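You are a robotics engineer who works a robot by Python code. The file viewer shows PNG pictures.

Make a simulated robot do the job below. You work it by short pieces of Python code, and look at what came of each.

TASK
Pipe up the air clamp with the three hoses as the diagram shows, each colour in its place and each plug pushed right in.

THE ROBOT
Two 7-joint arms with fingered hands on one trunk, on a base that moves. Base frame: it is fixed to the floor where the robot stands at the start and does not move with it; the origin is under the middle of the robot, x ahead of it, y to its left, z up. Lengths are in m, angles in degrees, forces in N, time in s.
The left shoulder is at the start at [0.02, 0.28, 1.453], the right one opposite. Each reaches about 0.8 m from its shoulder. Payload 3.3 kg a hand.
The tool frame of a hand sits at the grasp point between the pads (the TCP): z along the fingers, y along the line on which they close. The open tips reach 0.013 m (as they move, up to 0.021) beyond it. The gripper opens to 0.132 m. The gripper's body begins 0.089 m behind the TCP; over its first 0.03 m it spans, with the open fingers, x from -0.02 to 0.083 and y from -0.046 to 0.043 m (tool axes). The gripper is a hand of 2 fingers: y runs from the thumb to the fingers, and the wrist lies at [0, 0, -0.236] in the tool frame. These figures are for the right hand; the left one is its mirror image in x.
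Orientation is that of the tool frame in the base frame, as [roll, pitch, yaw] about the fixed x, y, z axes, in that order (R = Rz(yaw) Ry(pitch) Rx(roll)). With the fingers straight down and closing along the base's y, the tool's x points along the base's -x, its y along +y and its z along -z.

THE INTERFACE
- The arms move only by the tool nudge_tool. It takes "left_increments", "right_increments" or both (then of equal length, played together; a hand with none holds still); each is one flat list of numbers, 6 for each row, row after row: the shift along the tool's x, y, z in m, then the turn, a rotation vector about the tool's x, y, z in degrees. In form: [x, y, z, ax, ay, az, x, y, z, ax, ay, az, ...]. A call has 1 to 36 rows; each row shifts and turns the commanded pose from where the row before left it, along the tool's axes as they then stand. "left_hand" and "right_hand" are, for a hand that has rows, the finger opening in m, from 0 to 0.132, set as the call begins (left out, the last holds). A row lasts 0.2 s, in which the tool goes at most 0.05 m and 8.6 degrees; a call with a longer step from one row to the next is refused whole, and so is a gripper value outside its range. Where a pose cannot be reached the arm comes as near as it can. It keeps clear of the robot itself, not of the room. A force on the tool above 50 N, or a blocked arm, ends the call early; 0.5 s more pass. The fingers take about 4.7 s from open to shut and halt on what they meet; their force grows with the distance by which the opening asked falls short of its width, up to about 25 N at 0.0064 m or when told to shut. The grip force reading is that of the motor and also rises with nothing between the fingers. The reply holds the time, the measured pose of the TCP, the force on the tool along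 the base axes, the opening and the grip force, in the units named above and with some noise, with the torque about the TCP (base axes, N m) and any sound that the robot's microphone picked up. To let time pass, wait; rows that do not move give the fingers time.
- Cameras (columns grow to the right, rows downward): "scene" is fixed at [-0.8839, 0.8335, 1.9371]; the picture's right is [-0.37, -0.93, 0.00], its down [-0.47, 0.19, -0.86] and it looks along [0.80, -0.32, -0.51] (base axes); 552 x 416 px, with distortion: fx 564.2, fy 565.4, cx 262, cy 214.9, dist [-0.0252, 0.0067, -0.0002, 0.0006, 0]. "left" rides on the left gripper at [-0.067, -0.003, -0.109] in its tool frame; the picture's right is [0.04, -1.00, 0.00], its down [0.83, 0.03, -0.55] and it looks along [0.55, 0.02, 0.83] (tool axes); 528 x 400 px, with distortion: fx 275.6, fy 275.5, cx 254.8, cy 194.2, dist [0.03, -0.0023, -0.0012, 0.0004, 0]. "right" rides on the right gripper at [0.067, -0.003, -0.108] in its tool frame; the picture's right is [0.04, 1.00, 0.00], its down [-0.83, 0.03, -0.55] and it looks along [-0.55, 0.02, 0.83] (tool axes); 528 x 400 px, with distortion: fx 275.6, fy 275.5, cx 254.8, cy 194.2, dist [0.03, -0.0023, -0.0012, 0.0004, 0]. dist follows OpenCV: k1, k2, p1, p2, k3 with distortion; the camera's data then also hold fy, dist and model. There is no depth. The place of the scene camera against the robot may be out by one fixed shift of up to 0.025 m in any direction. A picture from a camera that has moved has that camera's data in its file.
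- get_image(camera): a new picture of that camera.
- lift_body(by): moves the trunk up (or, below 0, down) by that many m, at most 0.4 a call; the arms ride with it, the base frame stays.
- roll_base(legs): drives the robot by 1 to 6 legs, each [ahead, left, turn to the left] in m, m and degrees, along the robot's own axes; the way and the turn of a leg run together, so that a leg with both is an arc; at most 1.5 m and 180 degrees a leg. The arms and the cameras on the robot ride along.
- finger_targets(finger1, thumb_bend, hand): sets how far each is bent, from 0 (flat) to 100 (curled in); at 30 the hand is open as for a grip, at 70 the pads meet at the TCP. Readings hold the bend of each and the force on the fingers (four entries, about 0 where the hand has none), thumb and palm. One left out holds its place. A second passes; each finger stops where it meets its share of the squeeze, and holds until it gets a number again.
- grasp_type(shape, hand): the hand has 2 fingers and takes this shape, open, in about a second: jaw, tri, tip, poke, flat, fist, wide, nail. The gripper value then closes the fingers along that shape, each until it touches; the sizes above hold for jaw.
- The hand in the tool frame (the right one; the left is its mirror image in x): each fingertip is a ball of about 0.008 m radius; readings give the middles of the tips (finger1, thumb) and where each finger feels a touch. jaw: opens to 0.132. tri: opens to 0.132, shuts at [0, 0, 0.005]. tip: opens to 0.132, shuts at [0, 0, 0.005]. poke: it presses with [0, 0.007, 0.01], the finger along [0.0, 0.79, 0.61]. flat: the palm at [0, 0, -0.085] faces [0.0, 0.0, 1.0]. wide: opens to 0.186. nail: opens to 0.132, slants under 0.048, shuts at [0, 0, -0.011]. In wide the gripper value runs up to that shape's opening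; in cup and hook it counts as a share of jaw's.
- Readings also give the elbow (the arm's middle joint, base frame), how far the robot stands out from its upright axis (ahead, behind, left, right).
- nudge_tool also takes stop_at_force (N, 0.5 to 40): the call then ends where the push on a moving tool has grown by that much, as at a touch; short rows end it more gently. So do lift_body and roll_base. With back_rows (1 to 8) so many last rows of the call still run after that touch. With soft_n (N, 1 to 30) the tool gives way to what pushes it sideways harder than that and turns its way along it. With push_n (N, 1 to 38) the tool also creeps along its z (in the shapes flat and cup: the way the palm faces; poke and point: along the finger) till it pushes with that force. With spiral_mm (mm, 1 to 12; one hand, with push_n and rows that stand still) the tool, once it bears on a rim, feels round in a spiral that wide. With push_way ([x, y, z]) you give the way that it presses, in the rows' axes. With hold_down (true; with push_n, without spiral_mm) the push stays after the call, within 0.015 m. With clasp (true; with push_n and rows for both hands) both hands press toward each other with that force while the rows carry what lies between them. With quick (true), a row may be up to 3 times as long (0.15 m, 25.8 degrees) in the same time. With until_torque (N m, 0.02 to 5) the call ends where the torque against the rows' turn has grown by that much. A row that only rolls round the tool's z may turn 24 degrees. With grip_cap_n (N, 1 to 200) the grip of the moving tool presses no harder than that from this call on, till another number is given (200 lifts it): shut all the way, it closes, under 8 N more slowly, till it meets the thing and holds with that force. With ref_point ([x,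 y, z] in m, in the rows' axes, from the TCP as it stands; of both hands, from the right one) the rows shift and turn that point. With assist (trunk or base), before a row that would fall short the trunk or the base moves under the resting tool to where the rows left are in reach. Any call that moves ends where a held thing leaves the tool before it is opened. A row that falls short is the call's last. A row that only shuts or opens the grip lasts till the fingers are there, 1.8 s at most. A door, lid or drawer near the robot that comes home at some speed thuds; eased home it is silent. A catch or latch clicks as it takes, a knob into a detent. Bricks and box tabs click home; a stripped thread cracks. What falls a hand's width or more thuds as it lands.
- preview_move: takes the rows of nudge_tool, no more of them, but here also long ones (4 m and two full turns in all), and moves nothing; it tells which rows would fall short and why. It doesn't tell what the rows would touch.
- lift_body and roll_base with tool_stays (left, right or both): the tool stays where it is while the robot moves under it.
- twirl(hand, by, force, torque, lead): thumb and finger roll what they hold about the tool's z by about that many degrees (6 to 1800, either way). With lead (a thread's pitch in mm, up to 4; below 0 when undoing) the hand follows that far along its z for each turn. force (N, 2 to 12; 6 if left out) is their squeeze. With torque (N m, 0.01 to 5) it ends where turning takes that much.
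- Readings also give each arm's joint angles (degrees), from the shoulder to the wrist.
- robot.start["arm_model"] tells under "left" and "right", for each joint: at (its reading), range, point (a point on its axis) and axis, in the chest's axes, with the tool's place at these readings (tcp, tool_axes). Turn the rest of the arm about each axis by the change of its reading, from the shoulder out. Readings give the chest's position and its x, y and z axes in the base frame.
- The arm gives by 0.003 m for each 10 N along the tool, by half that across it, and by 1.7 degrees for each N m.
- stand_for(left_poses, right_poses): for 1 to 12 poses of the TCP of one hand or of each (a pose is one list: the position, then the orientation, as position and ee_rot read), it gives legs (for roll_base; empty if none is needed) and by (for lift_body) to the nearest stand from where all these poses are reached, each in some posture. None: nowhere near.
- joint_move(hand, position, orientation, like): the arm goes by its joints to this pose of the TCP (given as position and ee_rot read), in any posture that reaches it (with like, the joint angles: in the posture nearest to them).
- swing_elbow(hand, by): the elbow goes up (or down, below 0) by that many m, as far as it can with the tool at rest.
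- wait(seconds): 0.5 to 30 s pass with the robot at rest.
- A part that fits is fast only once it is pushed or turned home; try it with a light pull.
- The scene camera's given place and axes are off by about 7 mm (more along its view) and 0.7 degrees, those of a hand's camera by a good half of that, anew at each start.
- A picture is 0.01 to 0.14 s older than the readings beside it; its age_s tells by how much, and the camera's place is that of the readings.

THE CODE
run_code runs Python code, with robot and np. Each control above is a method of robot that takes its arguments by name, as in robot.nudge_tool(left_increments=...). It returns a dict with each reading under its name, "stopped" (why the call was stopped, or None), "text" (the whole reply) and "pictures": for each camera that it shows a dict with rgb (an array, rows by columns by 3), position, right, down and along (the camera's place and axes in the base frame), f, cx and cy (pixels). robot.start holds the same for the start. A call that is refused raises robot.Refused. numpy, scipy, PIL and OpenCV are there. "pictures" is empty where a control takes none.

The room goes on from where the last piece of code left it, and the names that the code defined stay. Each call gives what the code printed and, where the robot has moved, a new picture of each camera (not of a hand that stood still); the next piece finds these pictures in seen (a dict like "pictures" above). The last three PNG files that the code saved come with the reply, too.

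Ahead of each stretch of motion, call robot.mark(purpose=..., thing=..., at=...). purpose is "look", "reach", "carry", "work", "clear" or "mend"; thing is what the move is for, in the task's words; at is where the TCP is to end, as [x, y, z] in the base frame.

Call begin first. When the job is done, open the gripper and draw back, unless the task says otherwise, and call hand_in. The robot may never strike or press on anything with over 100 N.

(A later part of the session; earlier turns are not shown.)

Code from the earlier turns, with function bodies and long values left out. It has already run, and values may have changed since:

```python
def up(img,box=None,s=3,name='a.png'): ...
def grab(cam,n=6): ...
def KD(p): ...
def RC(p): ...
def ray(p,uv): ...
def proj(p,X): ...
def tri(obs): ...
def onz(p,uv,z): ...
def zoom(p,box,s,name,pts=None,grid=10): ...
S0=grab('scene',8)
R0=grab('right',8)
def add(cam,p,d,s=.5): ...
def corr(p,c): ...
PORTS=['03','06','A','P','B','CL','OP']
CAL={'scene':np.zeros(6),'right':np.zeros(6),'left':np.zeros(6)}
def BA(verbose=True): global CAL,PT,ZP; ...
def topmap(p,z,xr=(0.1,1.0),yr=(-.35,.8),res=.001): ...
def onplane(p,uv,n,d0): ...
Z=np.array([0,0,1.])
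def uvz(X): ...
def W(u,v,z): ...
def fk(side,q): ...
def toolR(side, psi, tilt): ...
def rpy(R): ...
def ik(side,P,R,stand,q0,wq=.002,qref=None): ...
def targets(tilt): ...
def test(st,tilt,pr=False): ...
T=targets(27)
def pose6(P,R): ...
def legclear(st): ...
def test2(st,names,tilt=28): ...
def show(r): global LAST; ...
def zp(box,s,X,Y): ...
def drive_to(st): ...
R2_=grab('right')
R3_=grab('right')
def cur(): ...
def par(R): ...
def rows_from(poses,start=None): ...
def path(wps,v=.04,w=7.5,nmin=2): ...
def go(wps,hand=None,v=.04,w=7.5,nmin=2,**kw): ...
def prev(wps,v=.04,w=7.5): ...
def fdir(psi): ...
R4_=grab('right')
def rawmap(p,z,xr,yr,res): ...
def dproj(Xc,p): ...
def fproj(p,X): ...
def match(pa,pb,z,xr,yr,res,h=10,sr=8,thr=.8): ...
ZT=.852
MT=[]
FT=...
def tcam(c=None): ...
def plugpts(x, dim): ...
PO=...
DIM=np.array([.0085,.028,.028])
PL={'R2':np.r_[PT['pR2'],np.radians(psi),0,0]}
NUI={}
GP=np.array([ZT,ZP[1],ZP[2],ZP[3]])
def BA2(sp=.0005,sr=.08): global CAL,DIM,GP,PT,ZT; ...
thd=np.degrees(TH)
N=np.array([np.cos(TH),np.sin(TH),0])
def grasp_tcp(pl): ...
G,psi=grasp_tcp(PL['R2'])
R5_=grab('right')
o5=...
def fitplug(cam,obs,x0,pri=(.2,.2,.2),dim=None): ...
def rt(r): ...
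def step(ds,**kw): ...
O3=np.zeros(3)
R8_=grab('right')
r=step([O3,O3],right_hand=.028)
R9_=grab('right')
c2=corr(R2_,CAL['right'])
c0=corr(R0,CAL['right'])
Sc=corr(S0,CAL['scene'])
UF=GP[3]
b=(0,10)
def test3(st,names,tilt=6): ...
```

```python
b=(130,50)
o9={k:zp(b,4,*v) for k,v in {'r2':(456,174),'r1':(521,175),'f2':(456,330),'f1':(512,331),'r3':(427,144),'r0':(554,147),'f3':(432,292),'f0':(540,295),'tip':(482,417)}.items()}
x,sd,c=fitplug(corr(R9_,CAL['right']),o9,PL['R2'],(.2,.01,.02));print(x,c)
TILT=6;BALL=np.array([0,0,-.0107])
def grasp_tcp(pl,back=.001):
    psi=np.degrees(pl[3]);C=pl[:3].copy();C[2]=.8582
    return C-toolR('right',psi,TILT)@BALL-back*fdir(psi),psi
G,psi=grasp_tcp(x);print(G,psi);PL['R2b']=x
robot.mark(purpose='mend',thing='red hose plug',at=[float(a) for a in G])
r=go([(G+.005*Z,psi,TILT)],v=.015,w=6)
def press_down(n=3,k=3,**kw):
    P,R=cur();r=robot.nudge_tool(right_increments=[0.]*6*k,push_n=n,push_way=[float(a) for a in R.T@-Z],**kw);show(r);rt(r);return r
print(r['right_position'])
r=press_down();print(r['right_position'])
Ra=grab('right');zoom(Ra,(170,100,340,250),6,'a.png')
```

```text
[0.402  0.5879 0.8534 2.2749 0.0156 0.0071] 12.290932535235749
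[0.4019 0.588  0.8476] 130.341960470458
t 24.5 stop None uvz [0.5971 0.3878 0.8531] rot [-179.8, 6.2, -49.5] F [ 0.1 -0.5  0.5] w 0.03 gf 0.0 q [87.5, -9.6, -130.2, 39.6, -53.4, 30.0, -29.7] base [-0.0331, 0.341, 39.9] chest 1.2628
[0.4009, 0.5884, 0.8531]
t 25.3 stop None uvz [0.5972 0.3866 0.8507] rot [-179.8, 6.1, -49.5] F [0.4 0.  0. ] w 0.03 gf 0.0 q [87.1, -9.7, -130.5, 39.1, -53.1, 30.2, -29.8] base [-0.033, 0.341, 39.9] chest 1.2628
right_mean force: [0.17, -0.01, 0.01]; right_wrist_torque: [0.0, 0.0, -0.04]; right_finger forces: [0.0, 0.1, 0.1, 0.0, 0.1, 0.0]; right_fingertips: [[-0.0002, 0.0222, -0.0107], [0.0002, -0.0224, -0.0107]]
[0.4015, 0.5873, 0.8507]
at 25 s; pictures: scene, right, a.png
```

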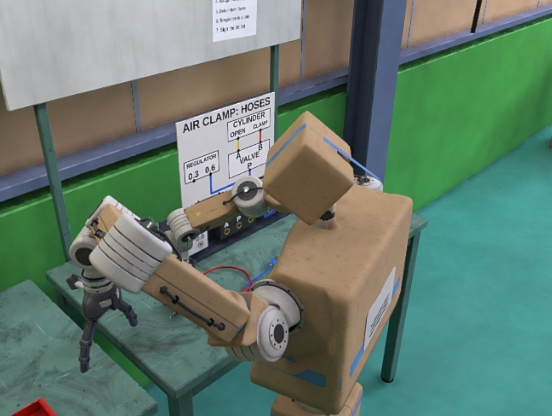

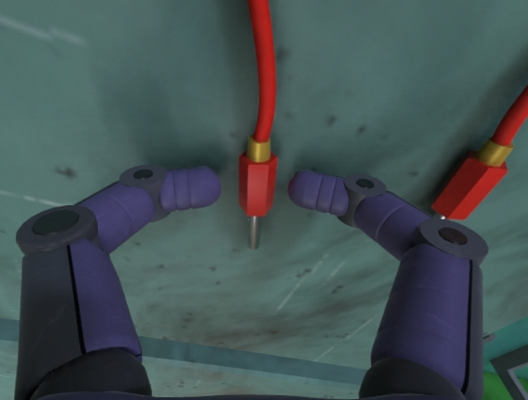

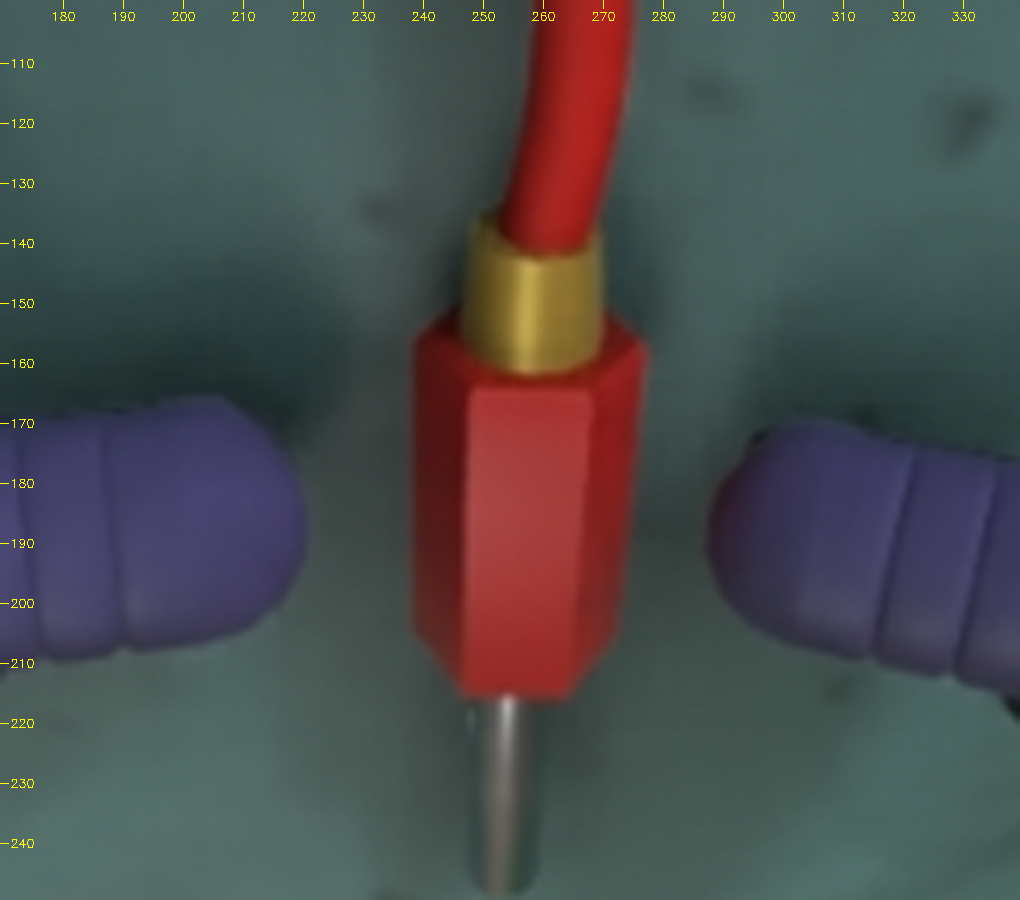

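```python
r=press_down(k=6);print(r['right_position'])
if r['right_ft_force'][2]>1.5:
    r=press_down(k=8,right_hand=0.,grip_cap_n=8);print(r['right_position'])
Rb=grab('right');zoom(Rb,(170,110,340,260),6,'a.png')
```

```text
t 27.0 stop None uvz [0.5988 0.3862 0.8463] rot [-179.9, 6.1, -49.5] F [-0.5  0.2 -0.3] w 0.0234 gf 0.0 q [86.2, -10.3, -131.4, 37.7, -52.6, 30.7, -29.9] base [-0.033, 0.341, 39.9] chest 1.2628
right_mean force: [-0.06, -0.06, 0.92]; right_wrist_torque: [0.04, 0.02, 0.01]; right_finger forces: [0.1, 0.0, 0.1, 0.1, 0.0, 0.0]; right_fingertips: [[0.0009, 0.0159, -0.0145], [0.0006, -0.019, -0.0125]]
[0.4031, 0.5876, 0.8463]
at 27 s; pictures: scene, right, a.png
```

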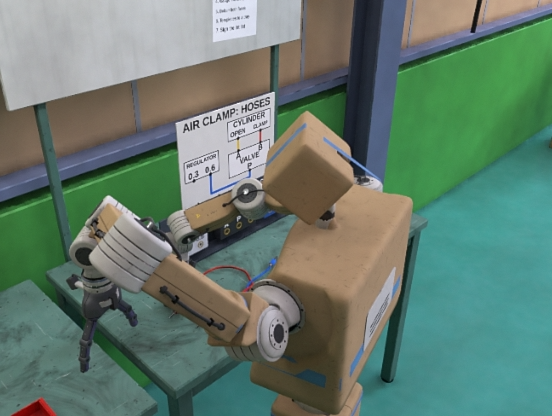

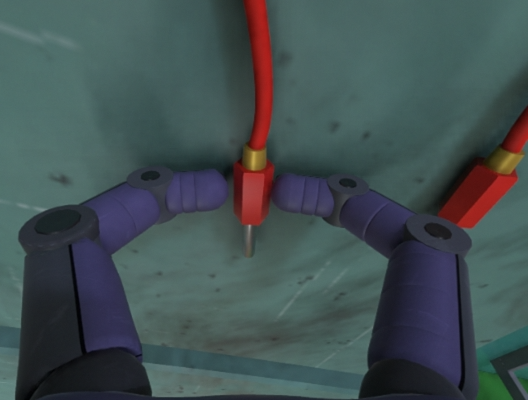

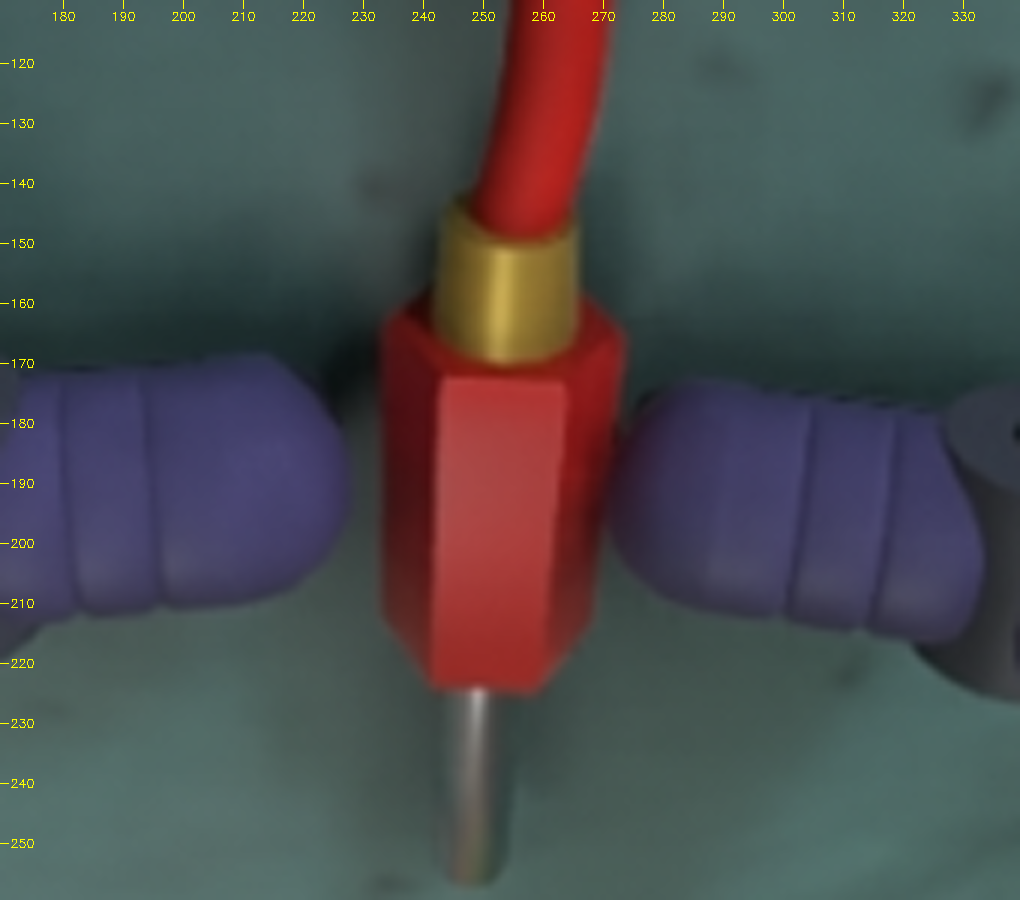

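```python
r=press_down(k=5,right_hand=0.,grip_cap_n=8);print(r['right_position'])
Rb=grab('right');zoom(Rb,(170,110,340,270),6,'a.png')
```

```text
t 28.8 stop None uvz [0.5991 0.3862 0.8468] rot [-179.8, 6.1, -49.5] F [ 0.1 -0.7  3. ] w 0.0129 gf 8.1 q [86.2, -10.3, -131.4, 37.6, -52.6, 30.8, -29.9] base [-0.033, 0.341, 39.9] chest 1.2629
right_mean force: [0.3, 0.43, 2.18]; right_wrist_torque: [0.02, -0.03, 0.04]; right_finger forces: [5.8, 0.1, 0.1, 0.0, 7.5, 0.0]; right_fingertips: [[-0.0004, 0.0127, -0.0119], [-0.0007, -0.0147, -0.0122]]; right_touch: [[-0.0002, 0.0069, -0.0109], [0.0009, -0.0089, -0.011]]
[0.4034, 0.5877, 0.8468]
at 29 s; pictures: scene, right, a.png
```

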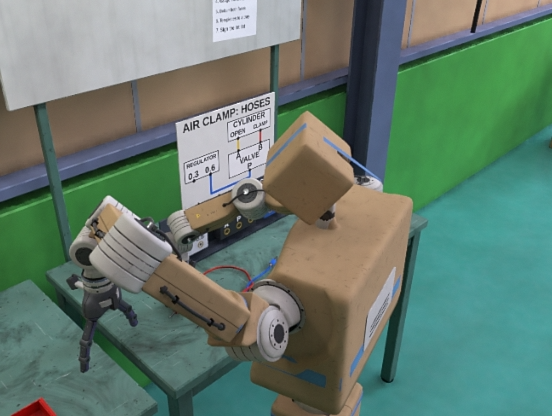

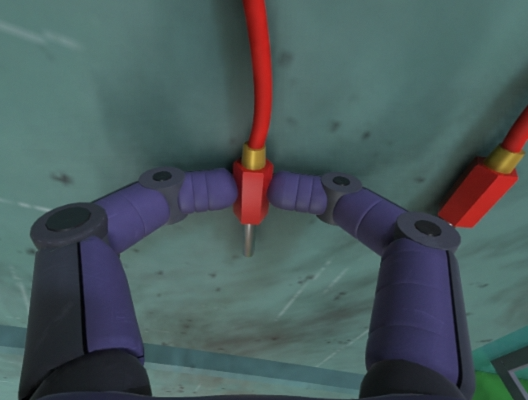

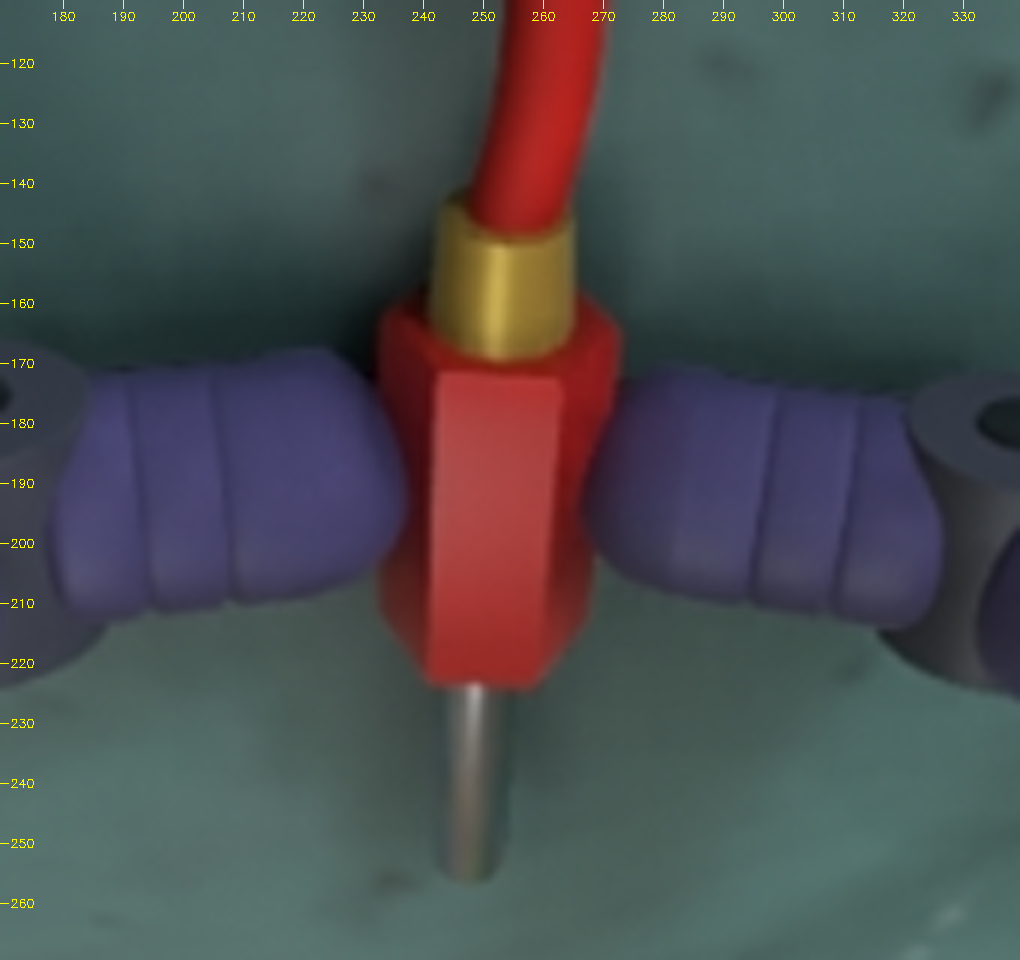

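```python
robot.mark(purpose='carry',thing='red hose plug',at=[float(a) for a in PT['B']-.055*N-.01*Z])
r=step([.004*Z,.008*Z,.008*Z,.012*Z,.016*Z,.012*Z])
Rc_=grab('right');zoom(Rc_,(170,110,340,270),6,'a.png')
```

```text
t 30.7 stop None uvz [0.5979 0.3865 0.9045] rot [-179.8, 6.2, -49.6] F [-0.1  0.8 -1. ] w 0.0119 gf 7.7 q [95.0, -5.8, -124.8, 48.8, -58.5, 28.5, -28.5] base [-0.033, 0.341, 39.9] chest 1.2628
right_wrist_torque: [0.03, 0.0, 0.02]; right_finger forces: [5.6, 0.1, 0.0, 0.1, 5.3, 0.0]; right_fingertips: [[0.0004, 0.0122, -0.0118], [-0.0007, -0.0147, -0.0122]]; right_touch: [[0.0002, 0.0056, -0.0107], [0.0, -0.0092, -0.0099]]
at 31 s; pictures: scene, right, a.png
```

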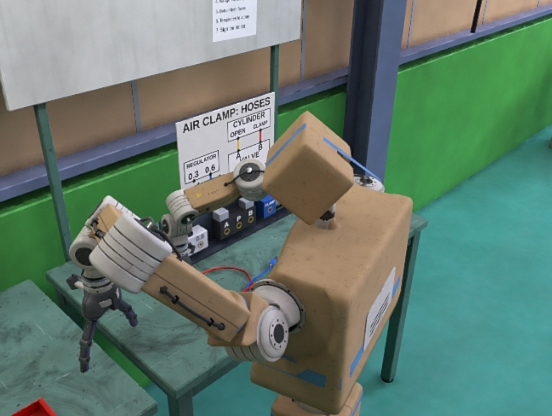

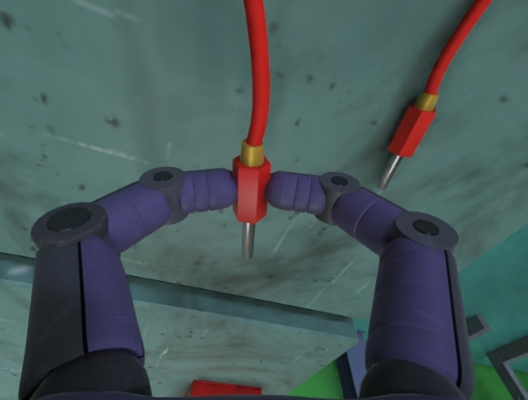

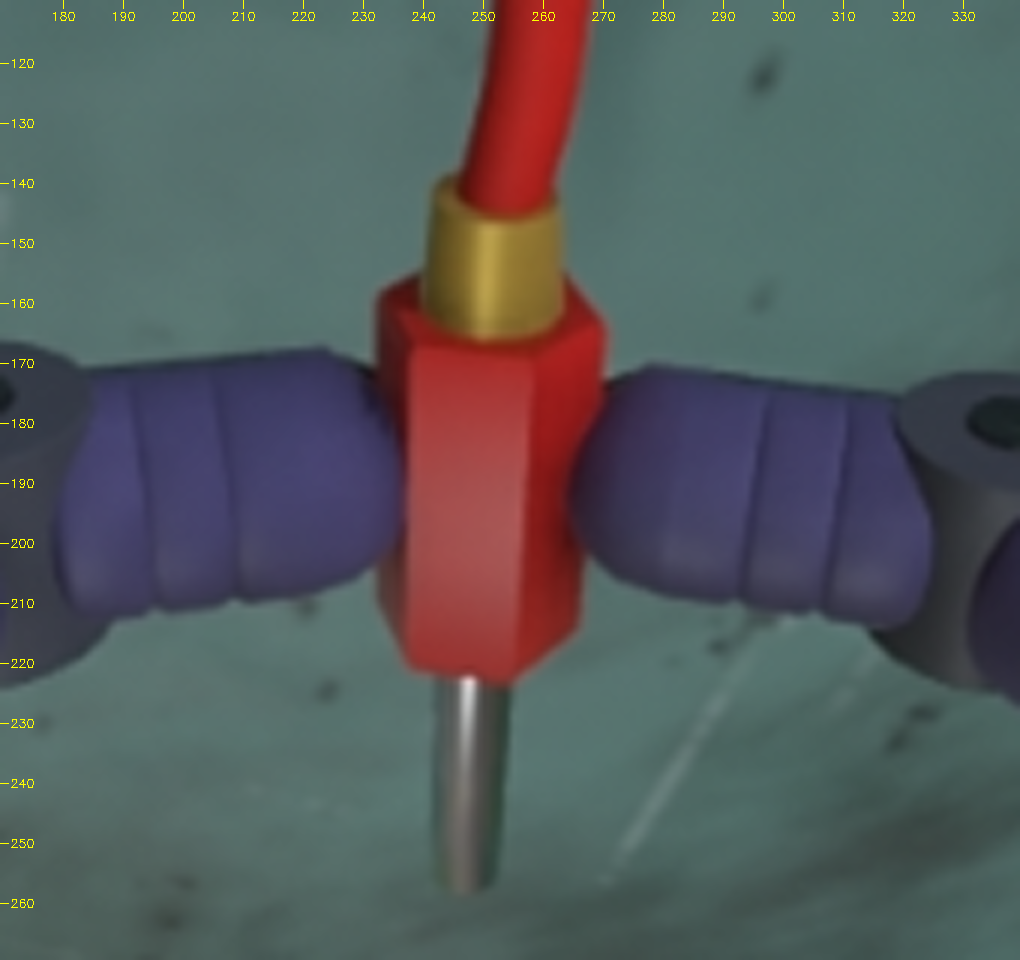

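```python
r=step([O3]*3,right_hand=0.,grip_cap_n=16)
Rd=grab('right');zoom(Rd,(170,110,340,270),6,'a.png')
```

```text
t 31.7 stop None uvz [0.5976 0.3865 0.9044] rot [-179.8, 6.2, -49.5] F [ 0.7  0.5 -0.4] w 0.0088 gf 16.2 q [94.9, -5.8, -124.8, 48.8, -58.5, 28.6, -28.5] base [-0.033, 0.341, 39.9] chest 1.2628
right_mean force: [-0.08, 0.07, -0.37]; right_wrist_torque: [0.02, 0.01, -0.03]; right_finger forces: [12.8, 0.1, 0.0, 0.0, 12.0, 0.0]; right_fingertips: [[0.0002, 0.011, -0.0116], [0.0003, -0.0142, -0.0116]]; right_touch: [[-0.0001, 0.0067, -0.0092], [-0.0007, -0.0079, -0.0094]]
at 32 s; pictures: scene, right, a.png
```

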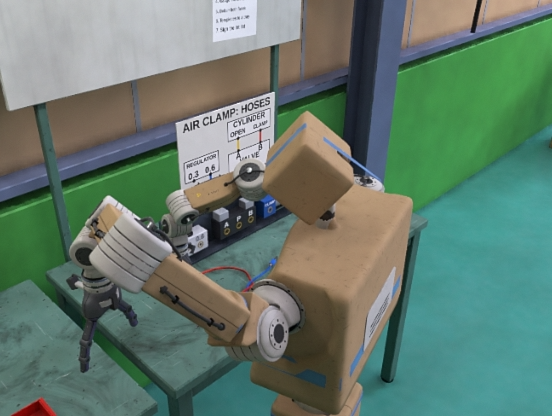

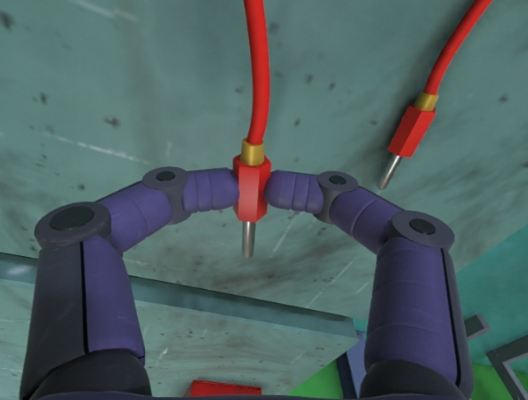

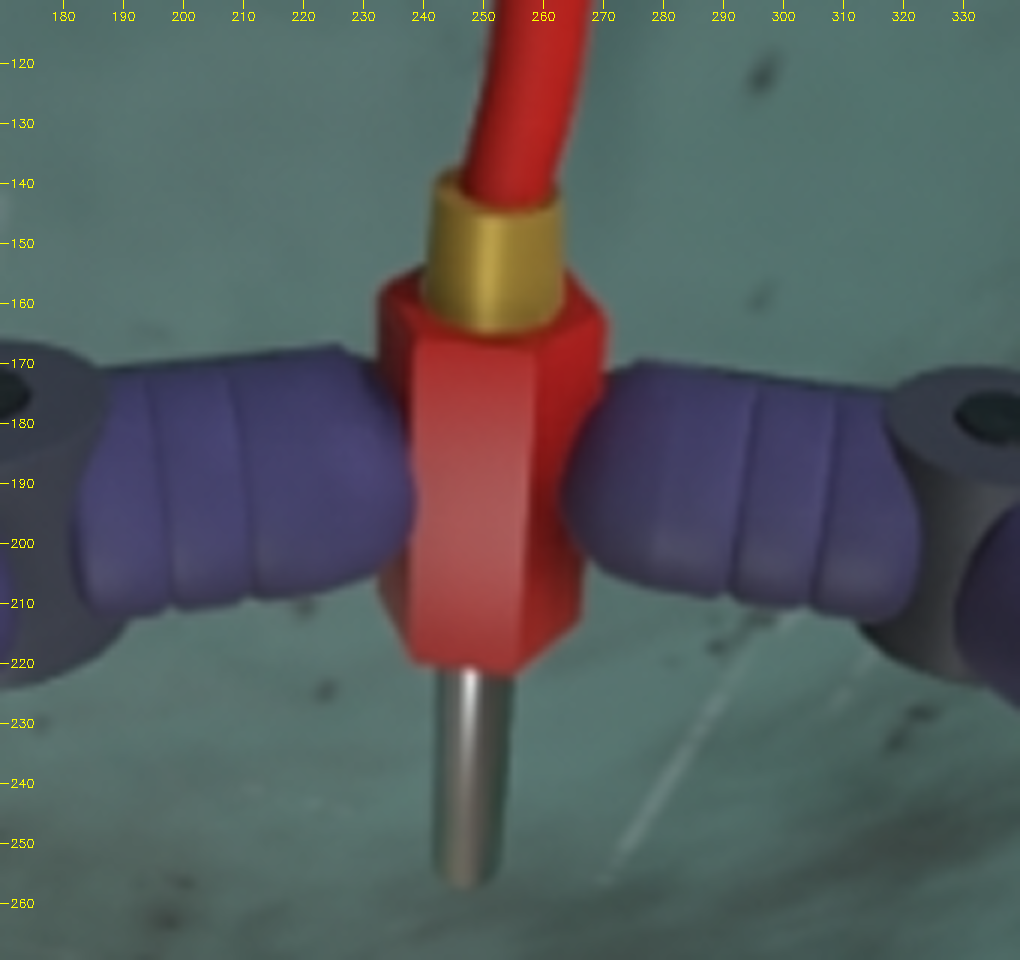

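```python
UB=uvz(PT['B']);print(UB)
wp=[(W(.615,.29,.96),80,6),(W(.66,.10,.96),36,6),(W(.688,UB[1],.903),thd,6)]
pv=robot.preview_move(right_increments=path(wp,.035,7.5))['text'];print(pv)
if 'every row' in pv:
    r=go(wp,v=.035);rt(r)
    Re=grab('right');zoom(Re,(170,130,340,320),5,'a.png',fproj(corr(Re,CAL['right']),PT['B']))
```

```text
[ 0.7549 -0.0608  0.91  ]
every row is in reach
right fingertips at the last pose, as now bent (base frame): [[0.651, 0.219, 0.915], [0.66, 0.196, 0.916]]
t 37.1 stop None uvz [ 0.6876 -0.0613  0.9041] rot [-179.6, 6.0, -157.3] F [ 0.6  0.9 -0.3] w 0.0085 gf 15.8 q [96.3, 52.8, -119.8, 59.5, -64.1, 12.4, 27.2] base [-0.033, 0.341, 39.9] chest 1.2623
right_wrist_torque: [0.01, 0.01, 0.02]; right_finger forces: [12.1, 0.0, 0.0, 0.0, 11.8, 0.0]; right_fingertips: [[0.0002, 0.011, -0.0116], [0.0003, -0.0142, -0.0116]]; right_touch: [[0.0008, 0.0071, -0.0102], [0.0006, -0.0079, -0.0104]]
at 37 s; pictures: scene, right, a.png
```

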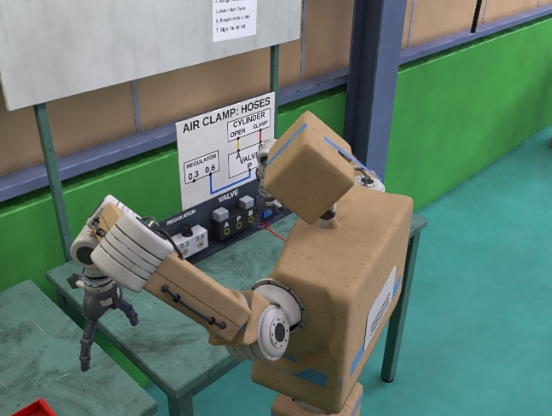

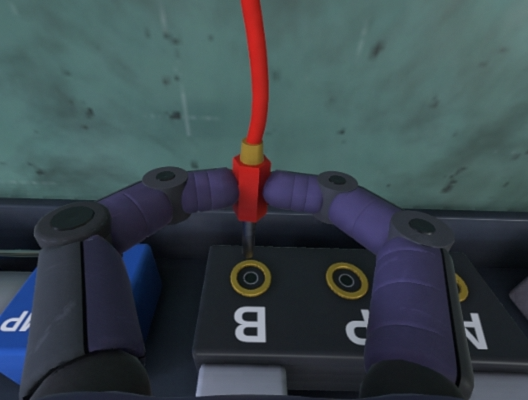

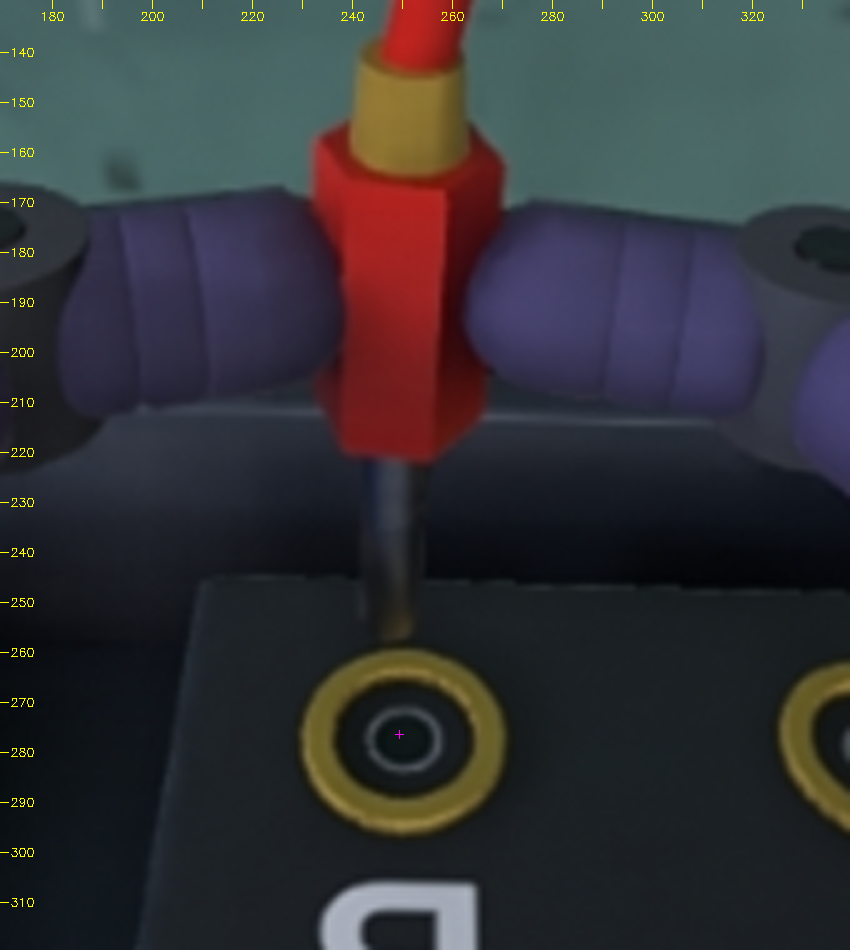

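```python
b=(170,110)
ob={k:zp(b,6,*v) for k,v in {'r2':(437,372),'r1':(562,378),'f2':(428,682),'f1':(536,688),'r3':(378,317),'r0':(623,332),'f3':(378,610),'f0':(592,622),'end':(467,866)}.items()}
od={k:zp(b,6,*v) for k,v in {'r2':(415,338),'r1':(538,353),'f2':(410,664),'f1':(517,675),'r3':(378,289),'r0':(608,318),'f3':(379,593),'f0':(581,617),'end':(465,870)}.items()}
b=(170,100)
oa={k:zp(b,6,*v) for k,v in {'r2':(470,387),'r1':(592,391),'f2':(462,697),'f1':(569,701),'r3':(415,341),'r0':(649,349),'f3':(413,632),'f0':(616,637),'end':(503,880)}.items()}
for o in [PO[0][2],o5,o9]:
    if 'tip' in o: o['end']=o.pop('tip')
PO+= [('R2',R5_,o5),('R2b',R9_,o9),('R2b',Ra,oa),('R2c',Rb,ob)];PL['R2c']=PL['R2b'].copy()
def ring(p,uv,rad=30):
    x0,y0=int(uv[0])-rad,int(uv[1])-rad;return x0,y0
zoom(Re,(310,250,380,310),10,'a.png')
g=np.clip((Re['rgb']/255.)**.55*255,0,255).astype(np.uint8);zoom(g,(215,205,290,300),10,'b.png')
add('right',Re,{'B':(250.2,277.3)},.5)
for pa,pb,xr,yr,res in [(R3_,Ra,(.25,.55),(.45,.8),.0006),(R4_,R5_,(.25,.55),(.45,.7),.0004),(R9_,Ra,(.25,.55),(.45,.7),.0004),(R9_,Rd,(.25,.55),(.45,.7),.0005),(R3_,Rd,(.2,.55),(.45,.8),.0006),(Rb,Rd,(.25,.55),(.45,.7),.0004),(R0,Re,(.5,.72),(.05,.4),.001)]:
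    m=match(pa,pb,ZT,xr,yr,res,sr=10,thr=.75)[:30];print(len(m))
    if len(m)>3: MT.append((pa,pb,np.array(m)))
s=BA2();print([uvz(PT[n]) for n in PORTS])
for a,b in FT: print(fproj(tcam(),a),b)
def cc(p): return corr(p,CAL['right']+NUI.get(id(p),0))
def inhand(obs,roll=0.):
    x0=np.array([0,0,0,0,0,roll]);c=hcam();return fitplug(c,obs,x0,(.3,.3,.5))
def hcam(tilt=None):
    # hand camera in a level frame at the TCP: x ahead, y left, z up
    R=toolR('right',0,TILT if tilt is None else tilt);p=tcam();q=dict(p);q['position']=R@p['position'];q['right'],q['down'],q['along']=(R@RC(p)).T;return q
for o in [ob,od]:
    x,sd,c=inhand(o);print(x[:3],np.degrees(x[3:]),sd[:3],np.degrees(sd[3:]),c,plugpts(x,DIM)['end'])
```

```text
19
20
13
20
27
14
13
cost 113.7 1071 g [0.8505 0.9127 0.3973 0.7561] 22.765651331182433 [0.0011 0.0013 0.0029 0.0008] dim [0.008  0.0271 0.0295]
cal [0.0002 0.0043 0.0003] [-0.0466  0.0461  0.5275] sd [0.0004 0.0008 0.0009] [0.0454 0.058  0.0616]
[array([0.756 , 0.2331, 0.9127]), array([0.7561, 0.1689, 0.9127]), array([0.756 , 0.0528, 0.9127]), array([ 0.7561, -0.004 ,  0.9127]), array([ 0.7563, -0.0613,  0.9128]), array([ 0.7562, -0.1592,  0.9127]), array([ 0.7562, -0.2684,  0.9127])]
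[187.2024 170.7671] (187.3, 168.0)
[318.0029 173.6381] (318.9, 172.3)
[ 93.988  166.7686] (92.3, 165.0)
[410.2851 175.4662] (409.6, 175.2)
[-0.0009 -0.0014  0.0104] [-1.1592  0.2733  1.1079] [0.0006 0.0001 0.0008] [0.2258 0.5245 0.7922] 8.629868308980704 [ 0.0422 -0.0022  0.0106]
[-0.     -0.0019  0.0074] [-0.8097  4.081   8.5635] [0.0006 0.0001 0.0008] [0.2293 0.5786 0.8476] 7.329776994443607 [ 0.043  -0.0025  0.0105]
at 37 s; pictures: a.png, b.png
```

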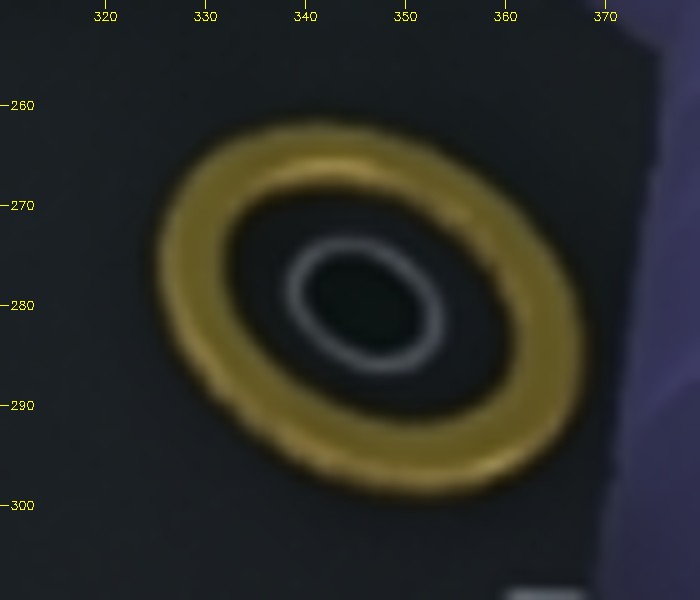

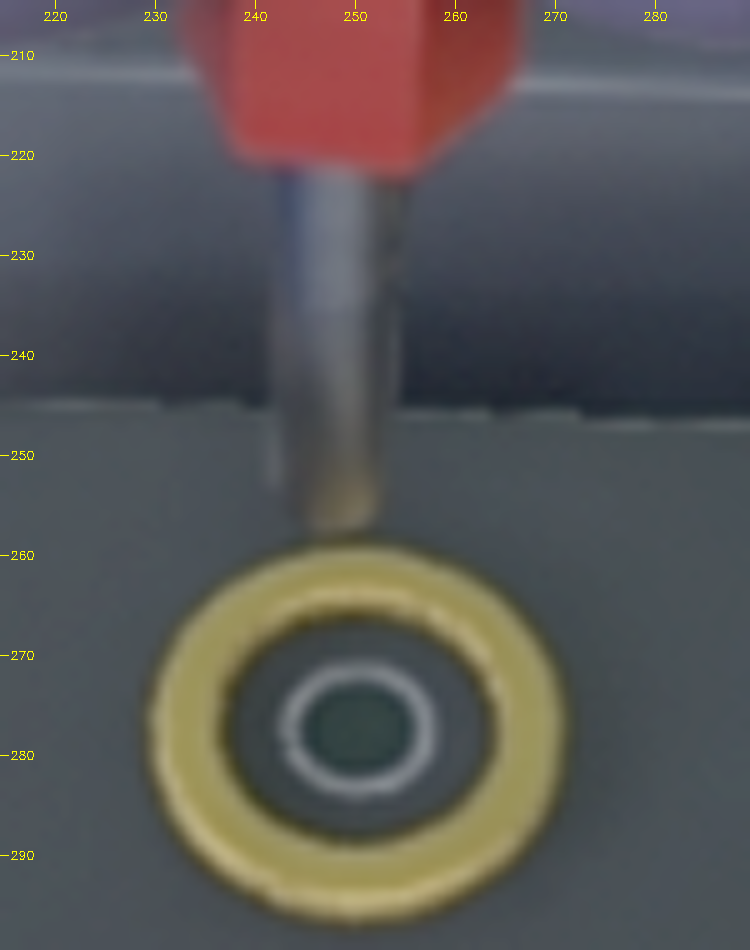

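```python
add('right',Re,{'P':(345.9,279.9)},.4);s=BA2()
TH=GP[2];thd=np.degrees(TH);N=np.array([np.cos(TH),np.sin(TH),0]);V=np.array([-np.sin(TH),np.cos(TH),0])
b=(170,130)
oe={k:zp(b,5,*v) for k,v in {'r2':(346,181),'r1':(448,194),'f2':(343,453),'f1':(431,462),'r3':(315,141),'r0':(506,165),'f3':(316,394),'f0':(484,414),'end':(390,625)}.items()}
xh,sd,c=inhand(oe);print(xh[:3],np.degrees(xh[3:]))
def align(xh,tilt_now=6):
    # returns tip in tool frame, and psi, tilt that point the plug along N
    Rl=toolR('right',0,tilt_now);tipT=Rl.T@plugpts(xh,DIM)['end']
    return tipT,thd-np.degrees(xh[3]),tilt_now-np.degrees(xh[4])
def toolpose_from(p):
    # tool pose that belongs to a picture
    c=cc(p);t=tcam();R=RC(c)@RC(t).T;return c['position']-R@t['position'],R
tipT,ps,tl=align(xh);tl=max(tl,2.5);print(tipT,ps,tl)
Pp,Rp=toolpose_from(Re);P,R=cur();print(uvz(Pp-P),uvz(Pp+Rp@tipT),uvz(PT['B']))
tgt=PT['B']-.004*N-toolR('right',ps,tl)@tipT
robot.mark(purpose='carry',thing='red hose plug',at=[float(a) for a in tgt])
r=go([(tgt,ps,tl)],v=.01)
Rf=grab('right');Pp,Rp=toolpose_from(Rf);print(uvz(Pp+Rp@tipT))
def bright(p): return np.clip((p['rgb']/255.)**.6*255,0,255).astype(np.uint8)
zoom(bright(Rf),(210,145,295,290),7,'a.png',fproj(cc(Rf),[PT['B'],Pp+Rp@tipT,Pp+Rp@tipT+.004*N]))
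```

```text
cost 114.3 1073 g [0.8505 0.9127 0.3973 0.7562] 22.76309429427882 [0.0011 0.0013 0.0029 0.0008] dim [0.008  0.0271 0.0295]
cal [0.0002 0.0043 0.0003] [-0.0471  0.0402  0.5254] sd [0.0004 0.0008 0.0009] [0.0453 0.0577 0.0615]
[ 0.0002 -0.0018  0.0071] [-0.6224  4.265   8.6314]
[-0.044  -0.0023 -0.0057] 23.385466484553795 2.5
[0.0013 0.0004 0.0007] [ 0.732  -0.0637  0.9153] [ 0.7563 -0.0617  0.9128]
t 38.9 stop None uvz [ 0.7079 -0.0602  0.9059] rot [179.8, 2.4, -156.9] F [-0.5  0.4  0. ] w 0.0085 gf 15.6 q [92.3, 39.3, -128.0, 34.0, -65.4, 30.1, 18.5] base [-0.033, 0.341, 39.9] chest 1.2623
[ 0.7512 -0.0611  0.9128]
at 39 s; pictures: scene, right, a.png
```

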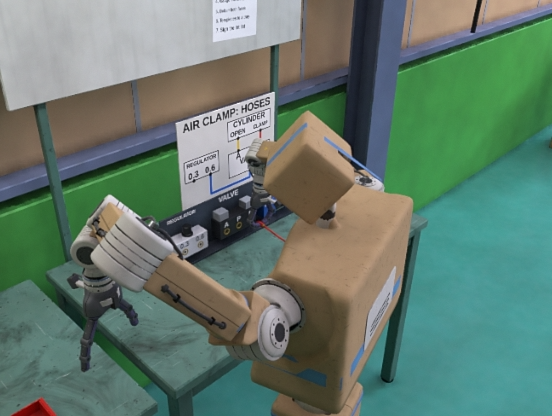

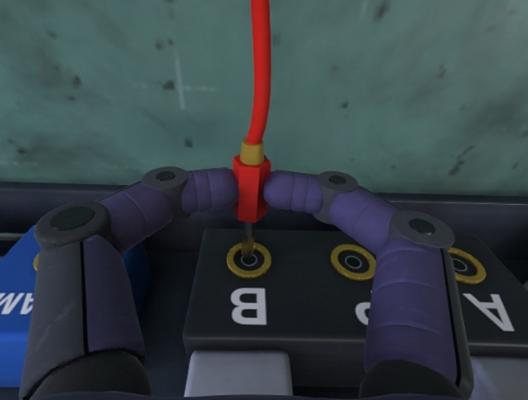

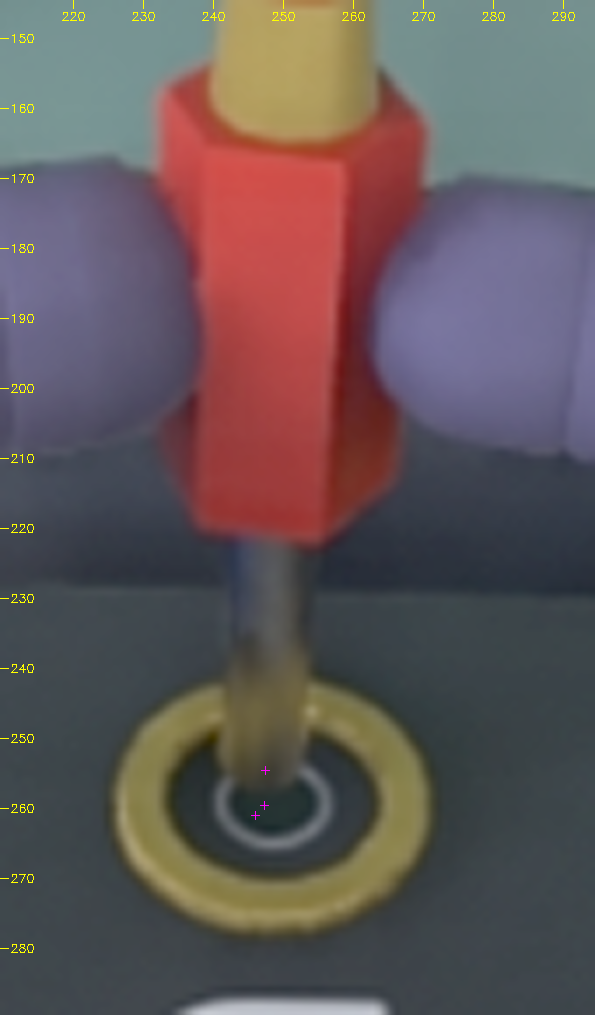

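```python
robot.mark(purpose='work',thing='red hose plug',at=[float(a) for a in tgt+.033*N])
r=step([.0006*V-.0004*Z+.001*N]+[.002*N]*3+[.004*N]*7,stop_at_force=6)
Rg=grab('right');Pp,Rp=toolpose_from(Rg);print(uvz(Pp+Rp@tipT))
zoom(bright(Rg),(210,145,295,290),7,'a.png',fproj(cc(Rg),[PT['B'],Pp+Rp@tipT]))
```

```text
t 41.5 stop stopped in row 9 (right hand): the force on the tool changed by as much as was asked; the commanded pose now lies on the row's line, as far along as the tool got uvz [ 0.7244 -0.0581  0.9049] rot [179.7, 2.7, -157.0] F [-3.5 -0.6  0.2] w 0.0079 gf 15.8 q [90.7, 32.6, -144.3, 25.6, -55.1, 46.1, 26.6] base [-0.033, 0.341, 39.9] chest 1.2619
right_wrist_torque: [0.07, -0.05, -0.01]; right_finger forces: [15.2, 0.0, 0.0, 0.0, 14.8, 0.1]; right_fingertips: [[0.0008, 0.0097, -0.0114], [0.0002, -0.0139, -0.0109]]; right_touch: [[0.0016, 0.0055, -0.0058], [-0.0021, -0.0084, -0.0075]]; stopped in row 9 (right hand): the force on the tool changed by as much as was asked; the commanded pose now lies on the row's line, as far along as the tool got
[ 0.7696 -0.0609  0.914 ]
at 42 s; pictures: scene, right, a.png
```

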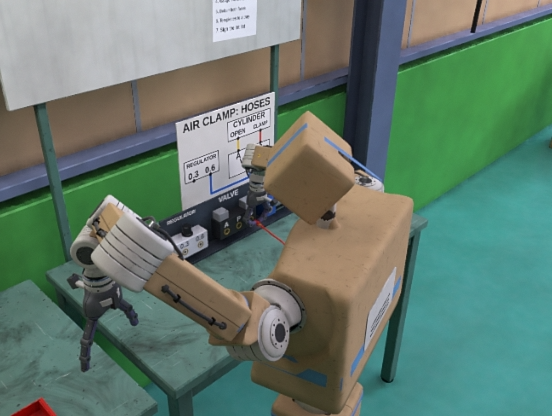

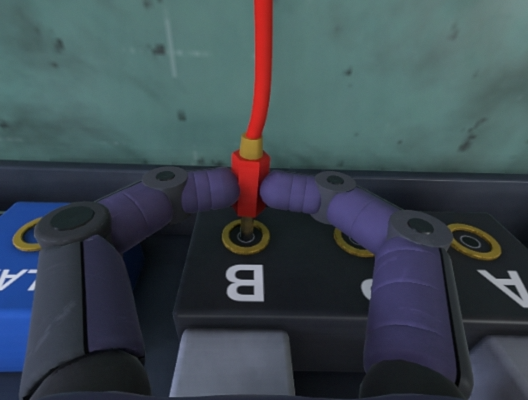

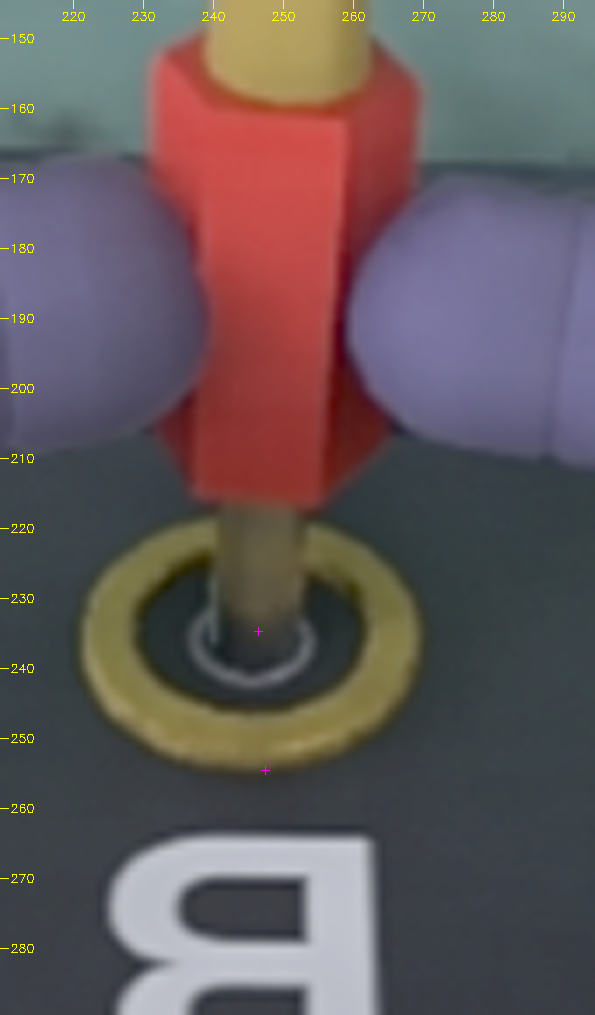

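```python
b=(210,145)
og={k:zp(b,7,*v) for k,v in {'r2':(205,108),'r1':(347,124),'f2':(194,497),'f1':(319,507),'r3':(152,52),'r0':(423,86),'f3':(154,420),'f0':(388,436)}.items()}
x,sd,c=inhand(og);print(x[:3],np.degrees(x[3:]),np.degrees(sd[3:]))
x,sd,c=fitplug(cc(Rg),og,np.r_[PT['B']-.03*N,TH,0,.15],(.2,.02,.3));print(uvz(x[:3]),np.degrees(x[3:]))
P,R=cur();print(robot.preview_move(right_increments=(list(R.T@N*.004)+[0,0,0])*7)['text'])
print(uvz(np.array(LAST['right_elbow'])),uvz(Pp-P))
for st in [(.15,.26,15,1.263),(.13,.29,17,1.263),(.16,.23,15,1.263)]: test3(st,['B','B1','06','R1','CL','B2','P','Y1','A','Y2','OP'],3)
```

```text
[-0.0017 -0.0024  0.0059] [-1.2073  4.7018  5.6816] [0.3085 0.8059 0.902 ]
[ 0.7243 -0.0611  0.9124] [21.7123  1.0932  5.9144]
right hand would fall short: row 1, 3, 6 (row 1: joint 3 at its end (1 is at the shoulder); short by 0.003 m and 0.0 degrees; another posture of the arm reaches the last pose; with assist the robot looks for a place from which the rows are in reach)
right fingertips at the last pose, as now bent (base frame): [[0.713, 0.247, 0.917], [0.723, 0.225, 0.916]]
[0.4916 0.001  1.2407] [ 0.0015 -0.0005  0.0012]
(0.15, 0.26, 15, 1.263) leg 0.018 B [37, 48, -67, 30] B1 [46, 104, -68, 141] 06 [-1, 32, -57, 60] R1 [-13, 63, -65, -9] CL [39, 31, -64, 15] B2 [60, 124, -69, 137] P [31, 50, -67, 38] Y1 [80, 72, -67, -123] A [23, 48, -67, 44] Y2 [93, 76, -57, -129] OP **0.013[42, 15, -47, 16]
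(0.13, 0.29, 17, 1.263) leg 0.035 B [36, 35, -66, 22] B1 [54, 102, -68, 133] 06 [5, 31, -58, 55] R1 [-4, 72, -63, -8] CL **0.002[37, 19, -51, 22] B2 [69, 121, -69, 127] P [33, 41, -67, 30] Y1 [78, 59, -66, -131] A [26, 42, -67, 37] Y2 [88, 60, -63, -141] OP **0.027[46, 11, -40, 19]
(0.16, 0.23, 15, 1.263) leg 0.023 B [37, 56, -67, 37] B1 [41, 106, -67, 147] 06 [-5, 31, -55, 65] R1 [-20, 53, -66, -12] CL [44, 45, -68, 20] B2 [53, 126, -68, 147] P [30, 56, -66, 44] Y1 [81, 83, -67, -115] A [21, 52, -66, 50] Y2 [96, 88, -53, -121] OP **0.001[40, 19, -51, 16]
at 42 s; pictures: scene
```

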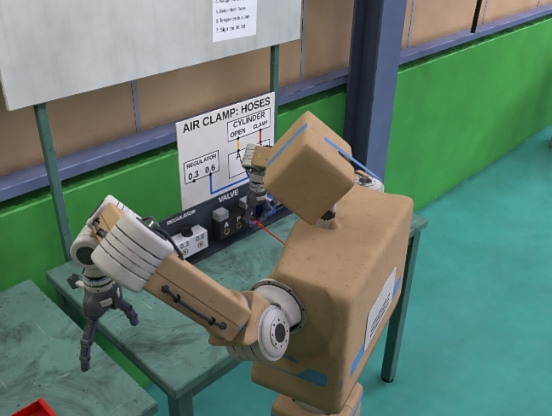

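```python
r=robot.swing_elbow(hand='right',by=-.02);show(r);rt(r)
P,R=cur();pv=robot.preview_move(right_increments=(list(R.T@N*.003)+[0,0,0])*9)['text'];print(pv)
```

```text
t 42.1 stop None uvz [ 0.7245 -0.0583  0.905 ] rot [179.8, 2.6, -157.0] F [-3.3 -0.2 -0.3] w 0.0079 gf 16.2 q [88.9, 31.3, -143.5, 21.2, -57.2, 47.7, 23.8] base [-0.033, 0.341, 39.9] chest 1.2618
right_wrist_torque: [0.02, -0.03, -0.07]; right_finger forces: [14.8, 0.1, 0.0, 0.0, 14.4, 0.0]; right_fingertips: [[0.0008, 0.0097, -0.0114], [0.0002, -0.0139, -0.0109]]; right_touch: [[0.0009, 0.0054, -0.0058], [-0.002, -0.0083, -0.0071]]
right hand would fall short: row 2, 5, 8 (row 2: joint 3 at its end (1 is at the shoulder); short by 0.004 m and 0.0 degrees; another posture of the arm reaches the last pose; with assist the robot looks for a place from which the rows are in reach)
right fingertips at the last pose, as now bent (base frame): [[0.712, 0.246, 0.917], [0.722, 0.224, 0.916]]
at 42 s; pictures: scene
```

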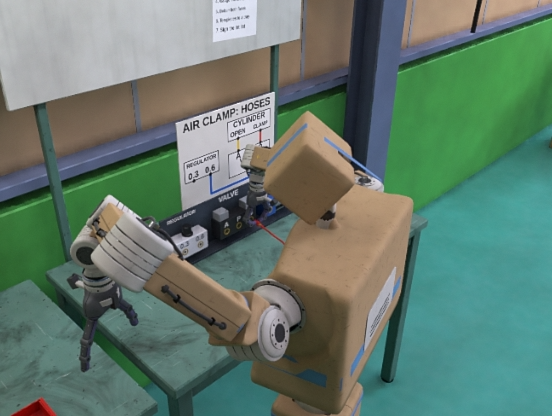

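```python
print('corner',uvz(onz(cc(R3_),(378,47),.85)))
def legclear(st):
    h=np.radians(st[2]);best=9
    for L in [(.365,.50),(.415,.50),(.365,.56)]:
        d=np.array(L)-st[:2];l=np.array([d[0]*np.cos(h)+d[1]*np.sin(h),-d[0]*np.sin(h)+d[1]*np.cos(h)])
        q=np.abs(l)-[.26-.05,.255-.05];best=min(best,np.linalg.norm(np.maximum(q,0))-.05)
    return best
print(uvz(np.array(LAST['robot x, y, heading'])),legclear(np.array([.102,.327,17.1])))
for st in [(.125,.28,28,1.263),(.11,.31,32,1.263),(.14,.25,26,1.263)]: test3(st,['B','B1','06','R1','CL','B2','P','Y1','A','Y2','OP'],3)
```

```text
corner [0.3635 0.5753 0.85  ]
[ 0.1015  0.3272 39.9   ] 0.042242539157149414
(0.125, 0.28, 28, 1.263) leg 0.055 B [63, 61, -69, 28] B1 [71, 113, -70, 137] 06 [32, 59, -67, 58] R1 [9, 87, -62, 3] CL [65, 40, -69, 7] B2 [86, 130, -69, 129] P [58, 66, -69, 38] Y1 [99, 76, -41, -114] A [51, 68, -68, 47] Y2 [104, 75, -28, -120] OP **0.007[57, 2, -34, 23]
(0.11, 0.31, 32, 1.263) leg 0.057 B [70, 55, -71, 19] B1 [83, 112, -69, 129] 06 [44, 65, -67, 55] R1 [21, 97, -62, 5] CL [65, 27, -63, 4] B2 [99, 128, -50, 119] P [66, 63, -70, 31] Y1 [99, 67, -28, -111] A [60, 67, -69, 41] Y2 [102, 62, -21, -119] OP **0.015[67, 3, -4, 47]
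(0.14, 0.25, 26, 1.263) leg 0.052 B [60, 68, -69, 36] B1 [62, 115, -69, 146] 06 [24, 57, -66, 62] R1 [1, 78, -63, 2] CL [66, 54, -70, 17] B2 [76, 132, -71, 141] P [53, 71, -68, 45] Y1 [99, 86, -44, -110] A [45, 70, -67, 53] Y2 [106, 85, -35, -120] OP [59, 22, -53, 9]
at 42 s; pictures: none, as the robot has not moved
```

```python
ST2=(.138,.252,26,1.263);lg=drive_to(ST2);print(lg)
r=robot.roll_base(legs=lg,tool_stays='right',stop_at_force=12);show(r);rt(r)
Rh=grab('right');zoom(bright(Rh),(210,135,295,280),7,'a.png',fproj(cc(Rh),[PT['B']]))
```

```text
[[0.0062929598583563754, -0.08343974385287069, 8.863094294278817]]
t 45.7 stop None uvz [ 0.7233 -0.0577  0.9047] rot [179.8, 2.5, -157.1] F [ 1.3 -2.7  0.2] w 0.0074 gf 16.3 q [81.6, 63.4, -87.9, 70.4, -80.6, -3.0, 32.4] base [0.0302, 0.2857, 48.4] chest 1.2625
right_wrist_torque: [0.04, 0.01, -0.04]; right_finger forces: [13.3, 0.0, 0.0, 0.0, 15.5, 0.1]; right_fingertips: [[-0.0001, 0.0106, -0.0113], [0.0002, -0.0139, -0.0109]]; right_touch: [[0.0033, 0.0049, -0.0057], [-0.0018, -0.0086, -0.0061]]
at 46 s; pictures: scene, left, a.png
```

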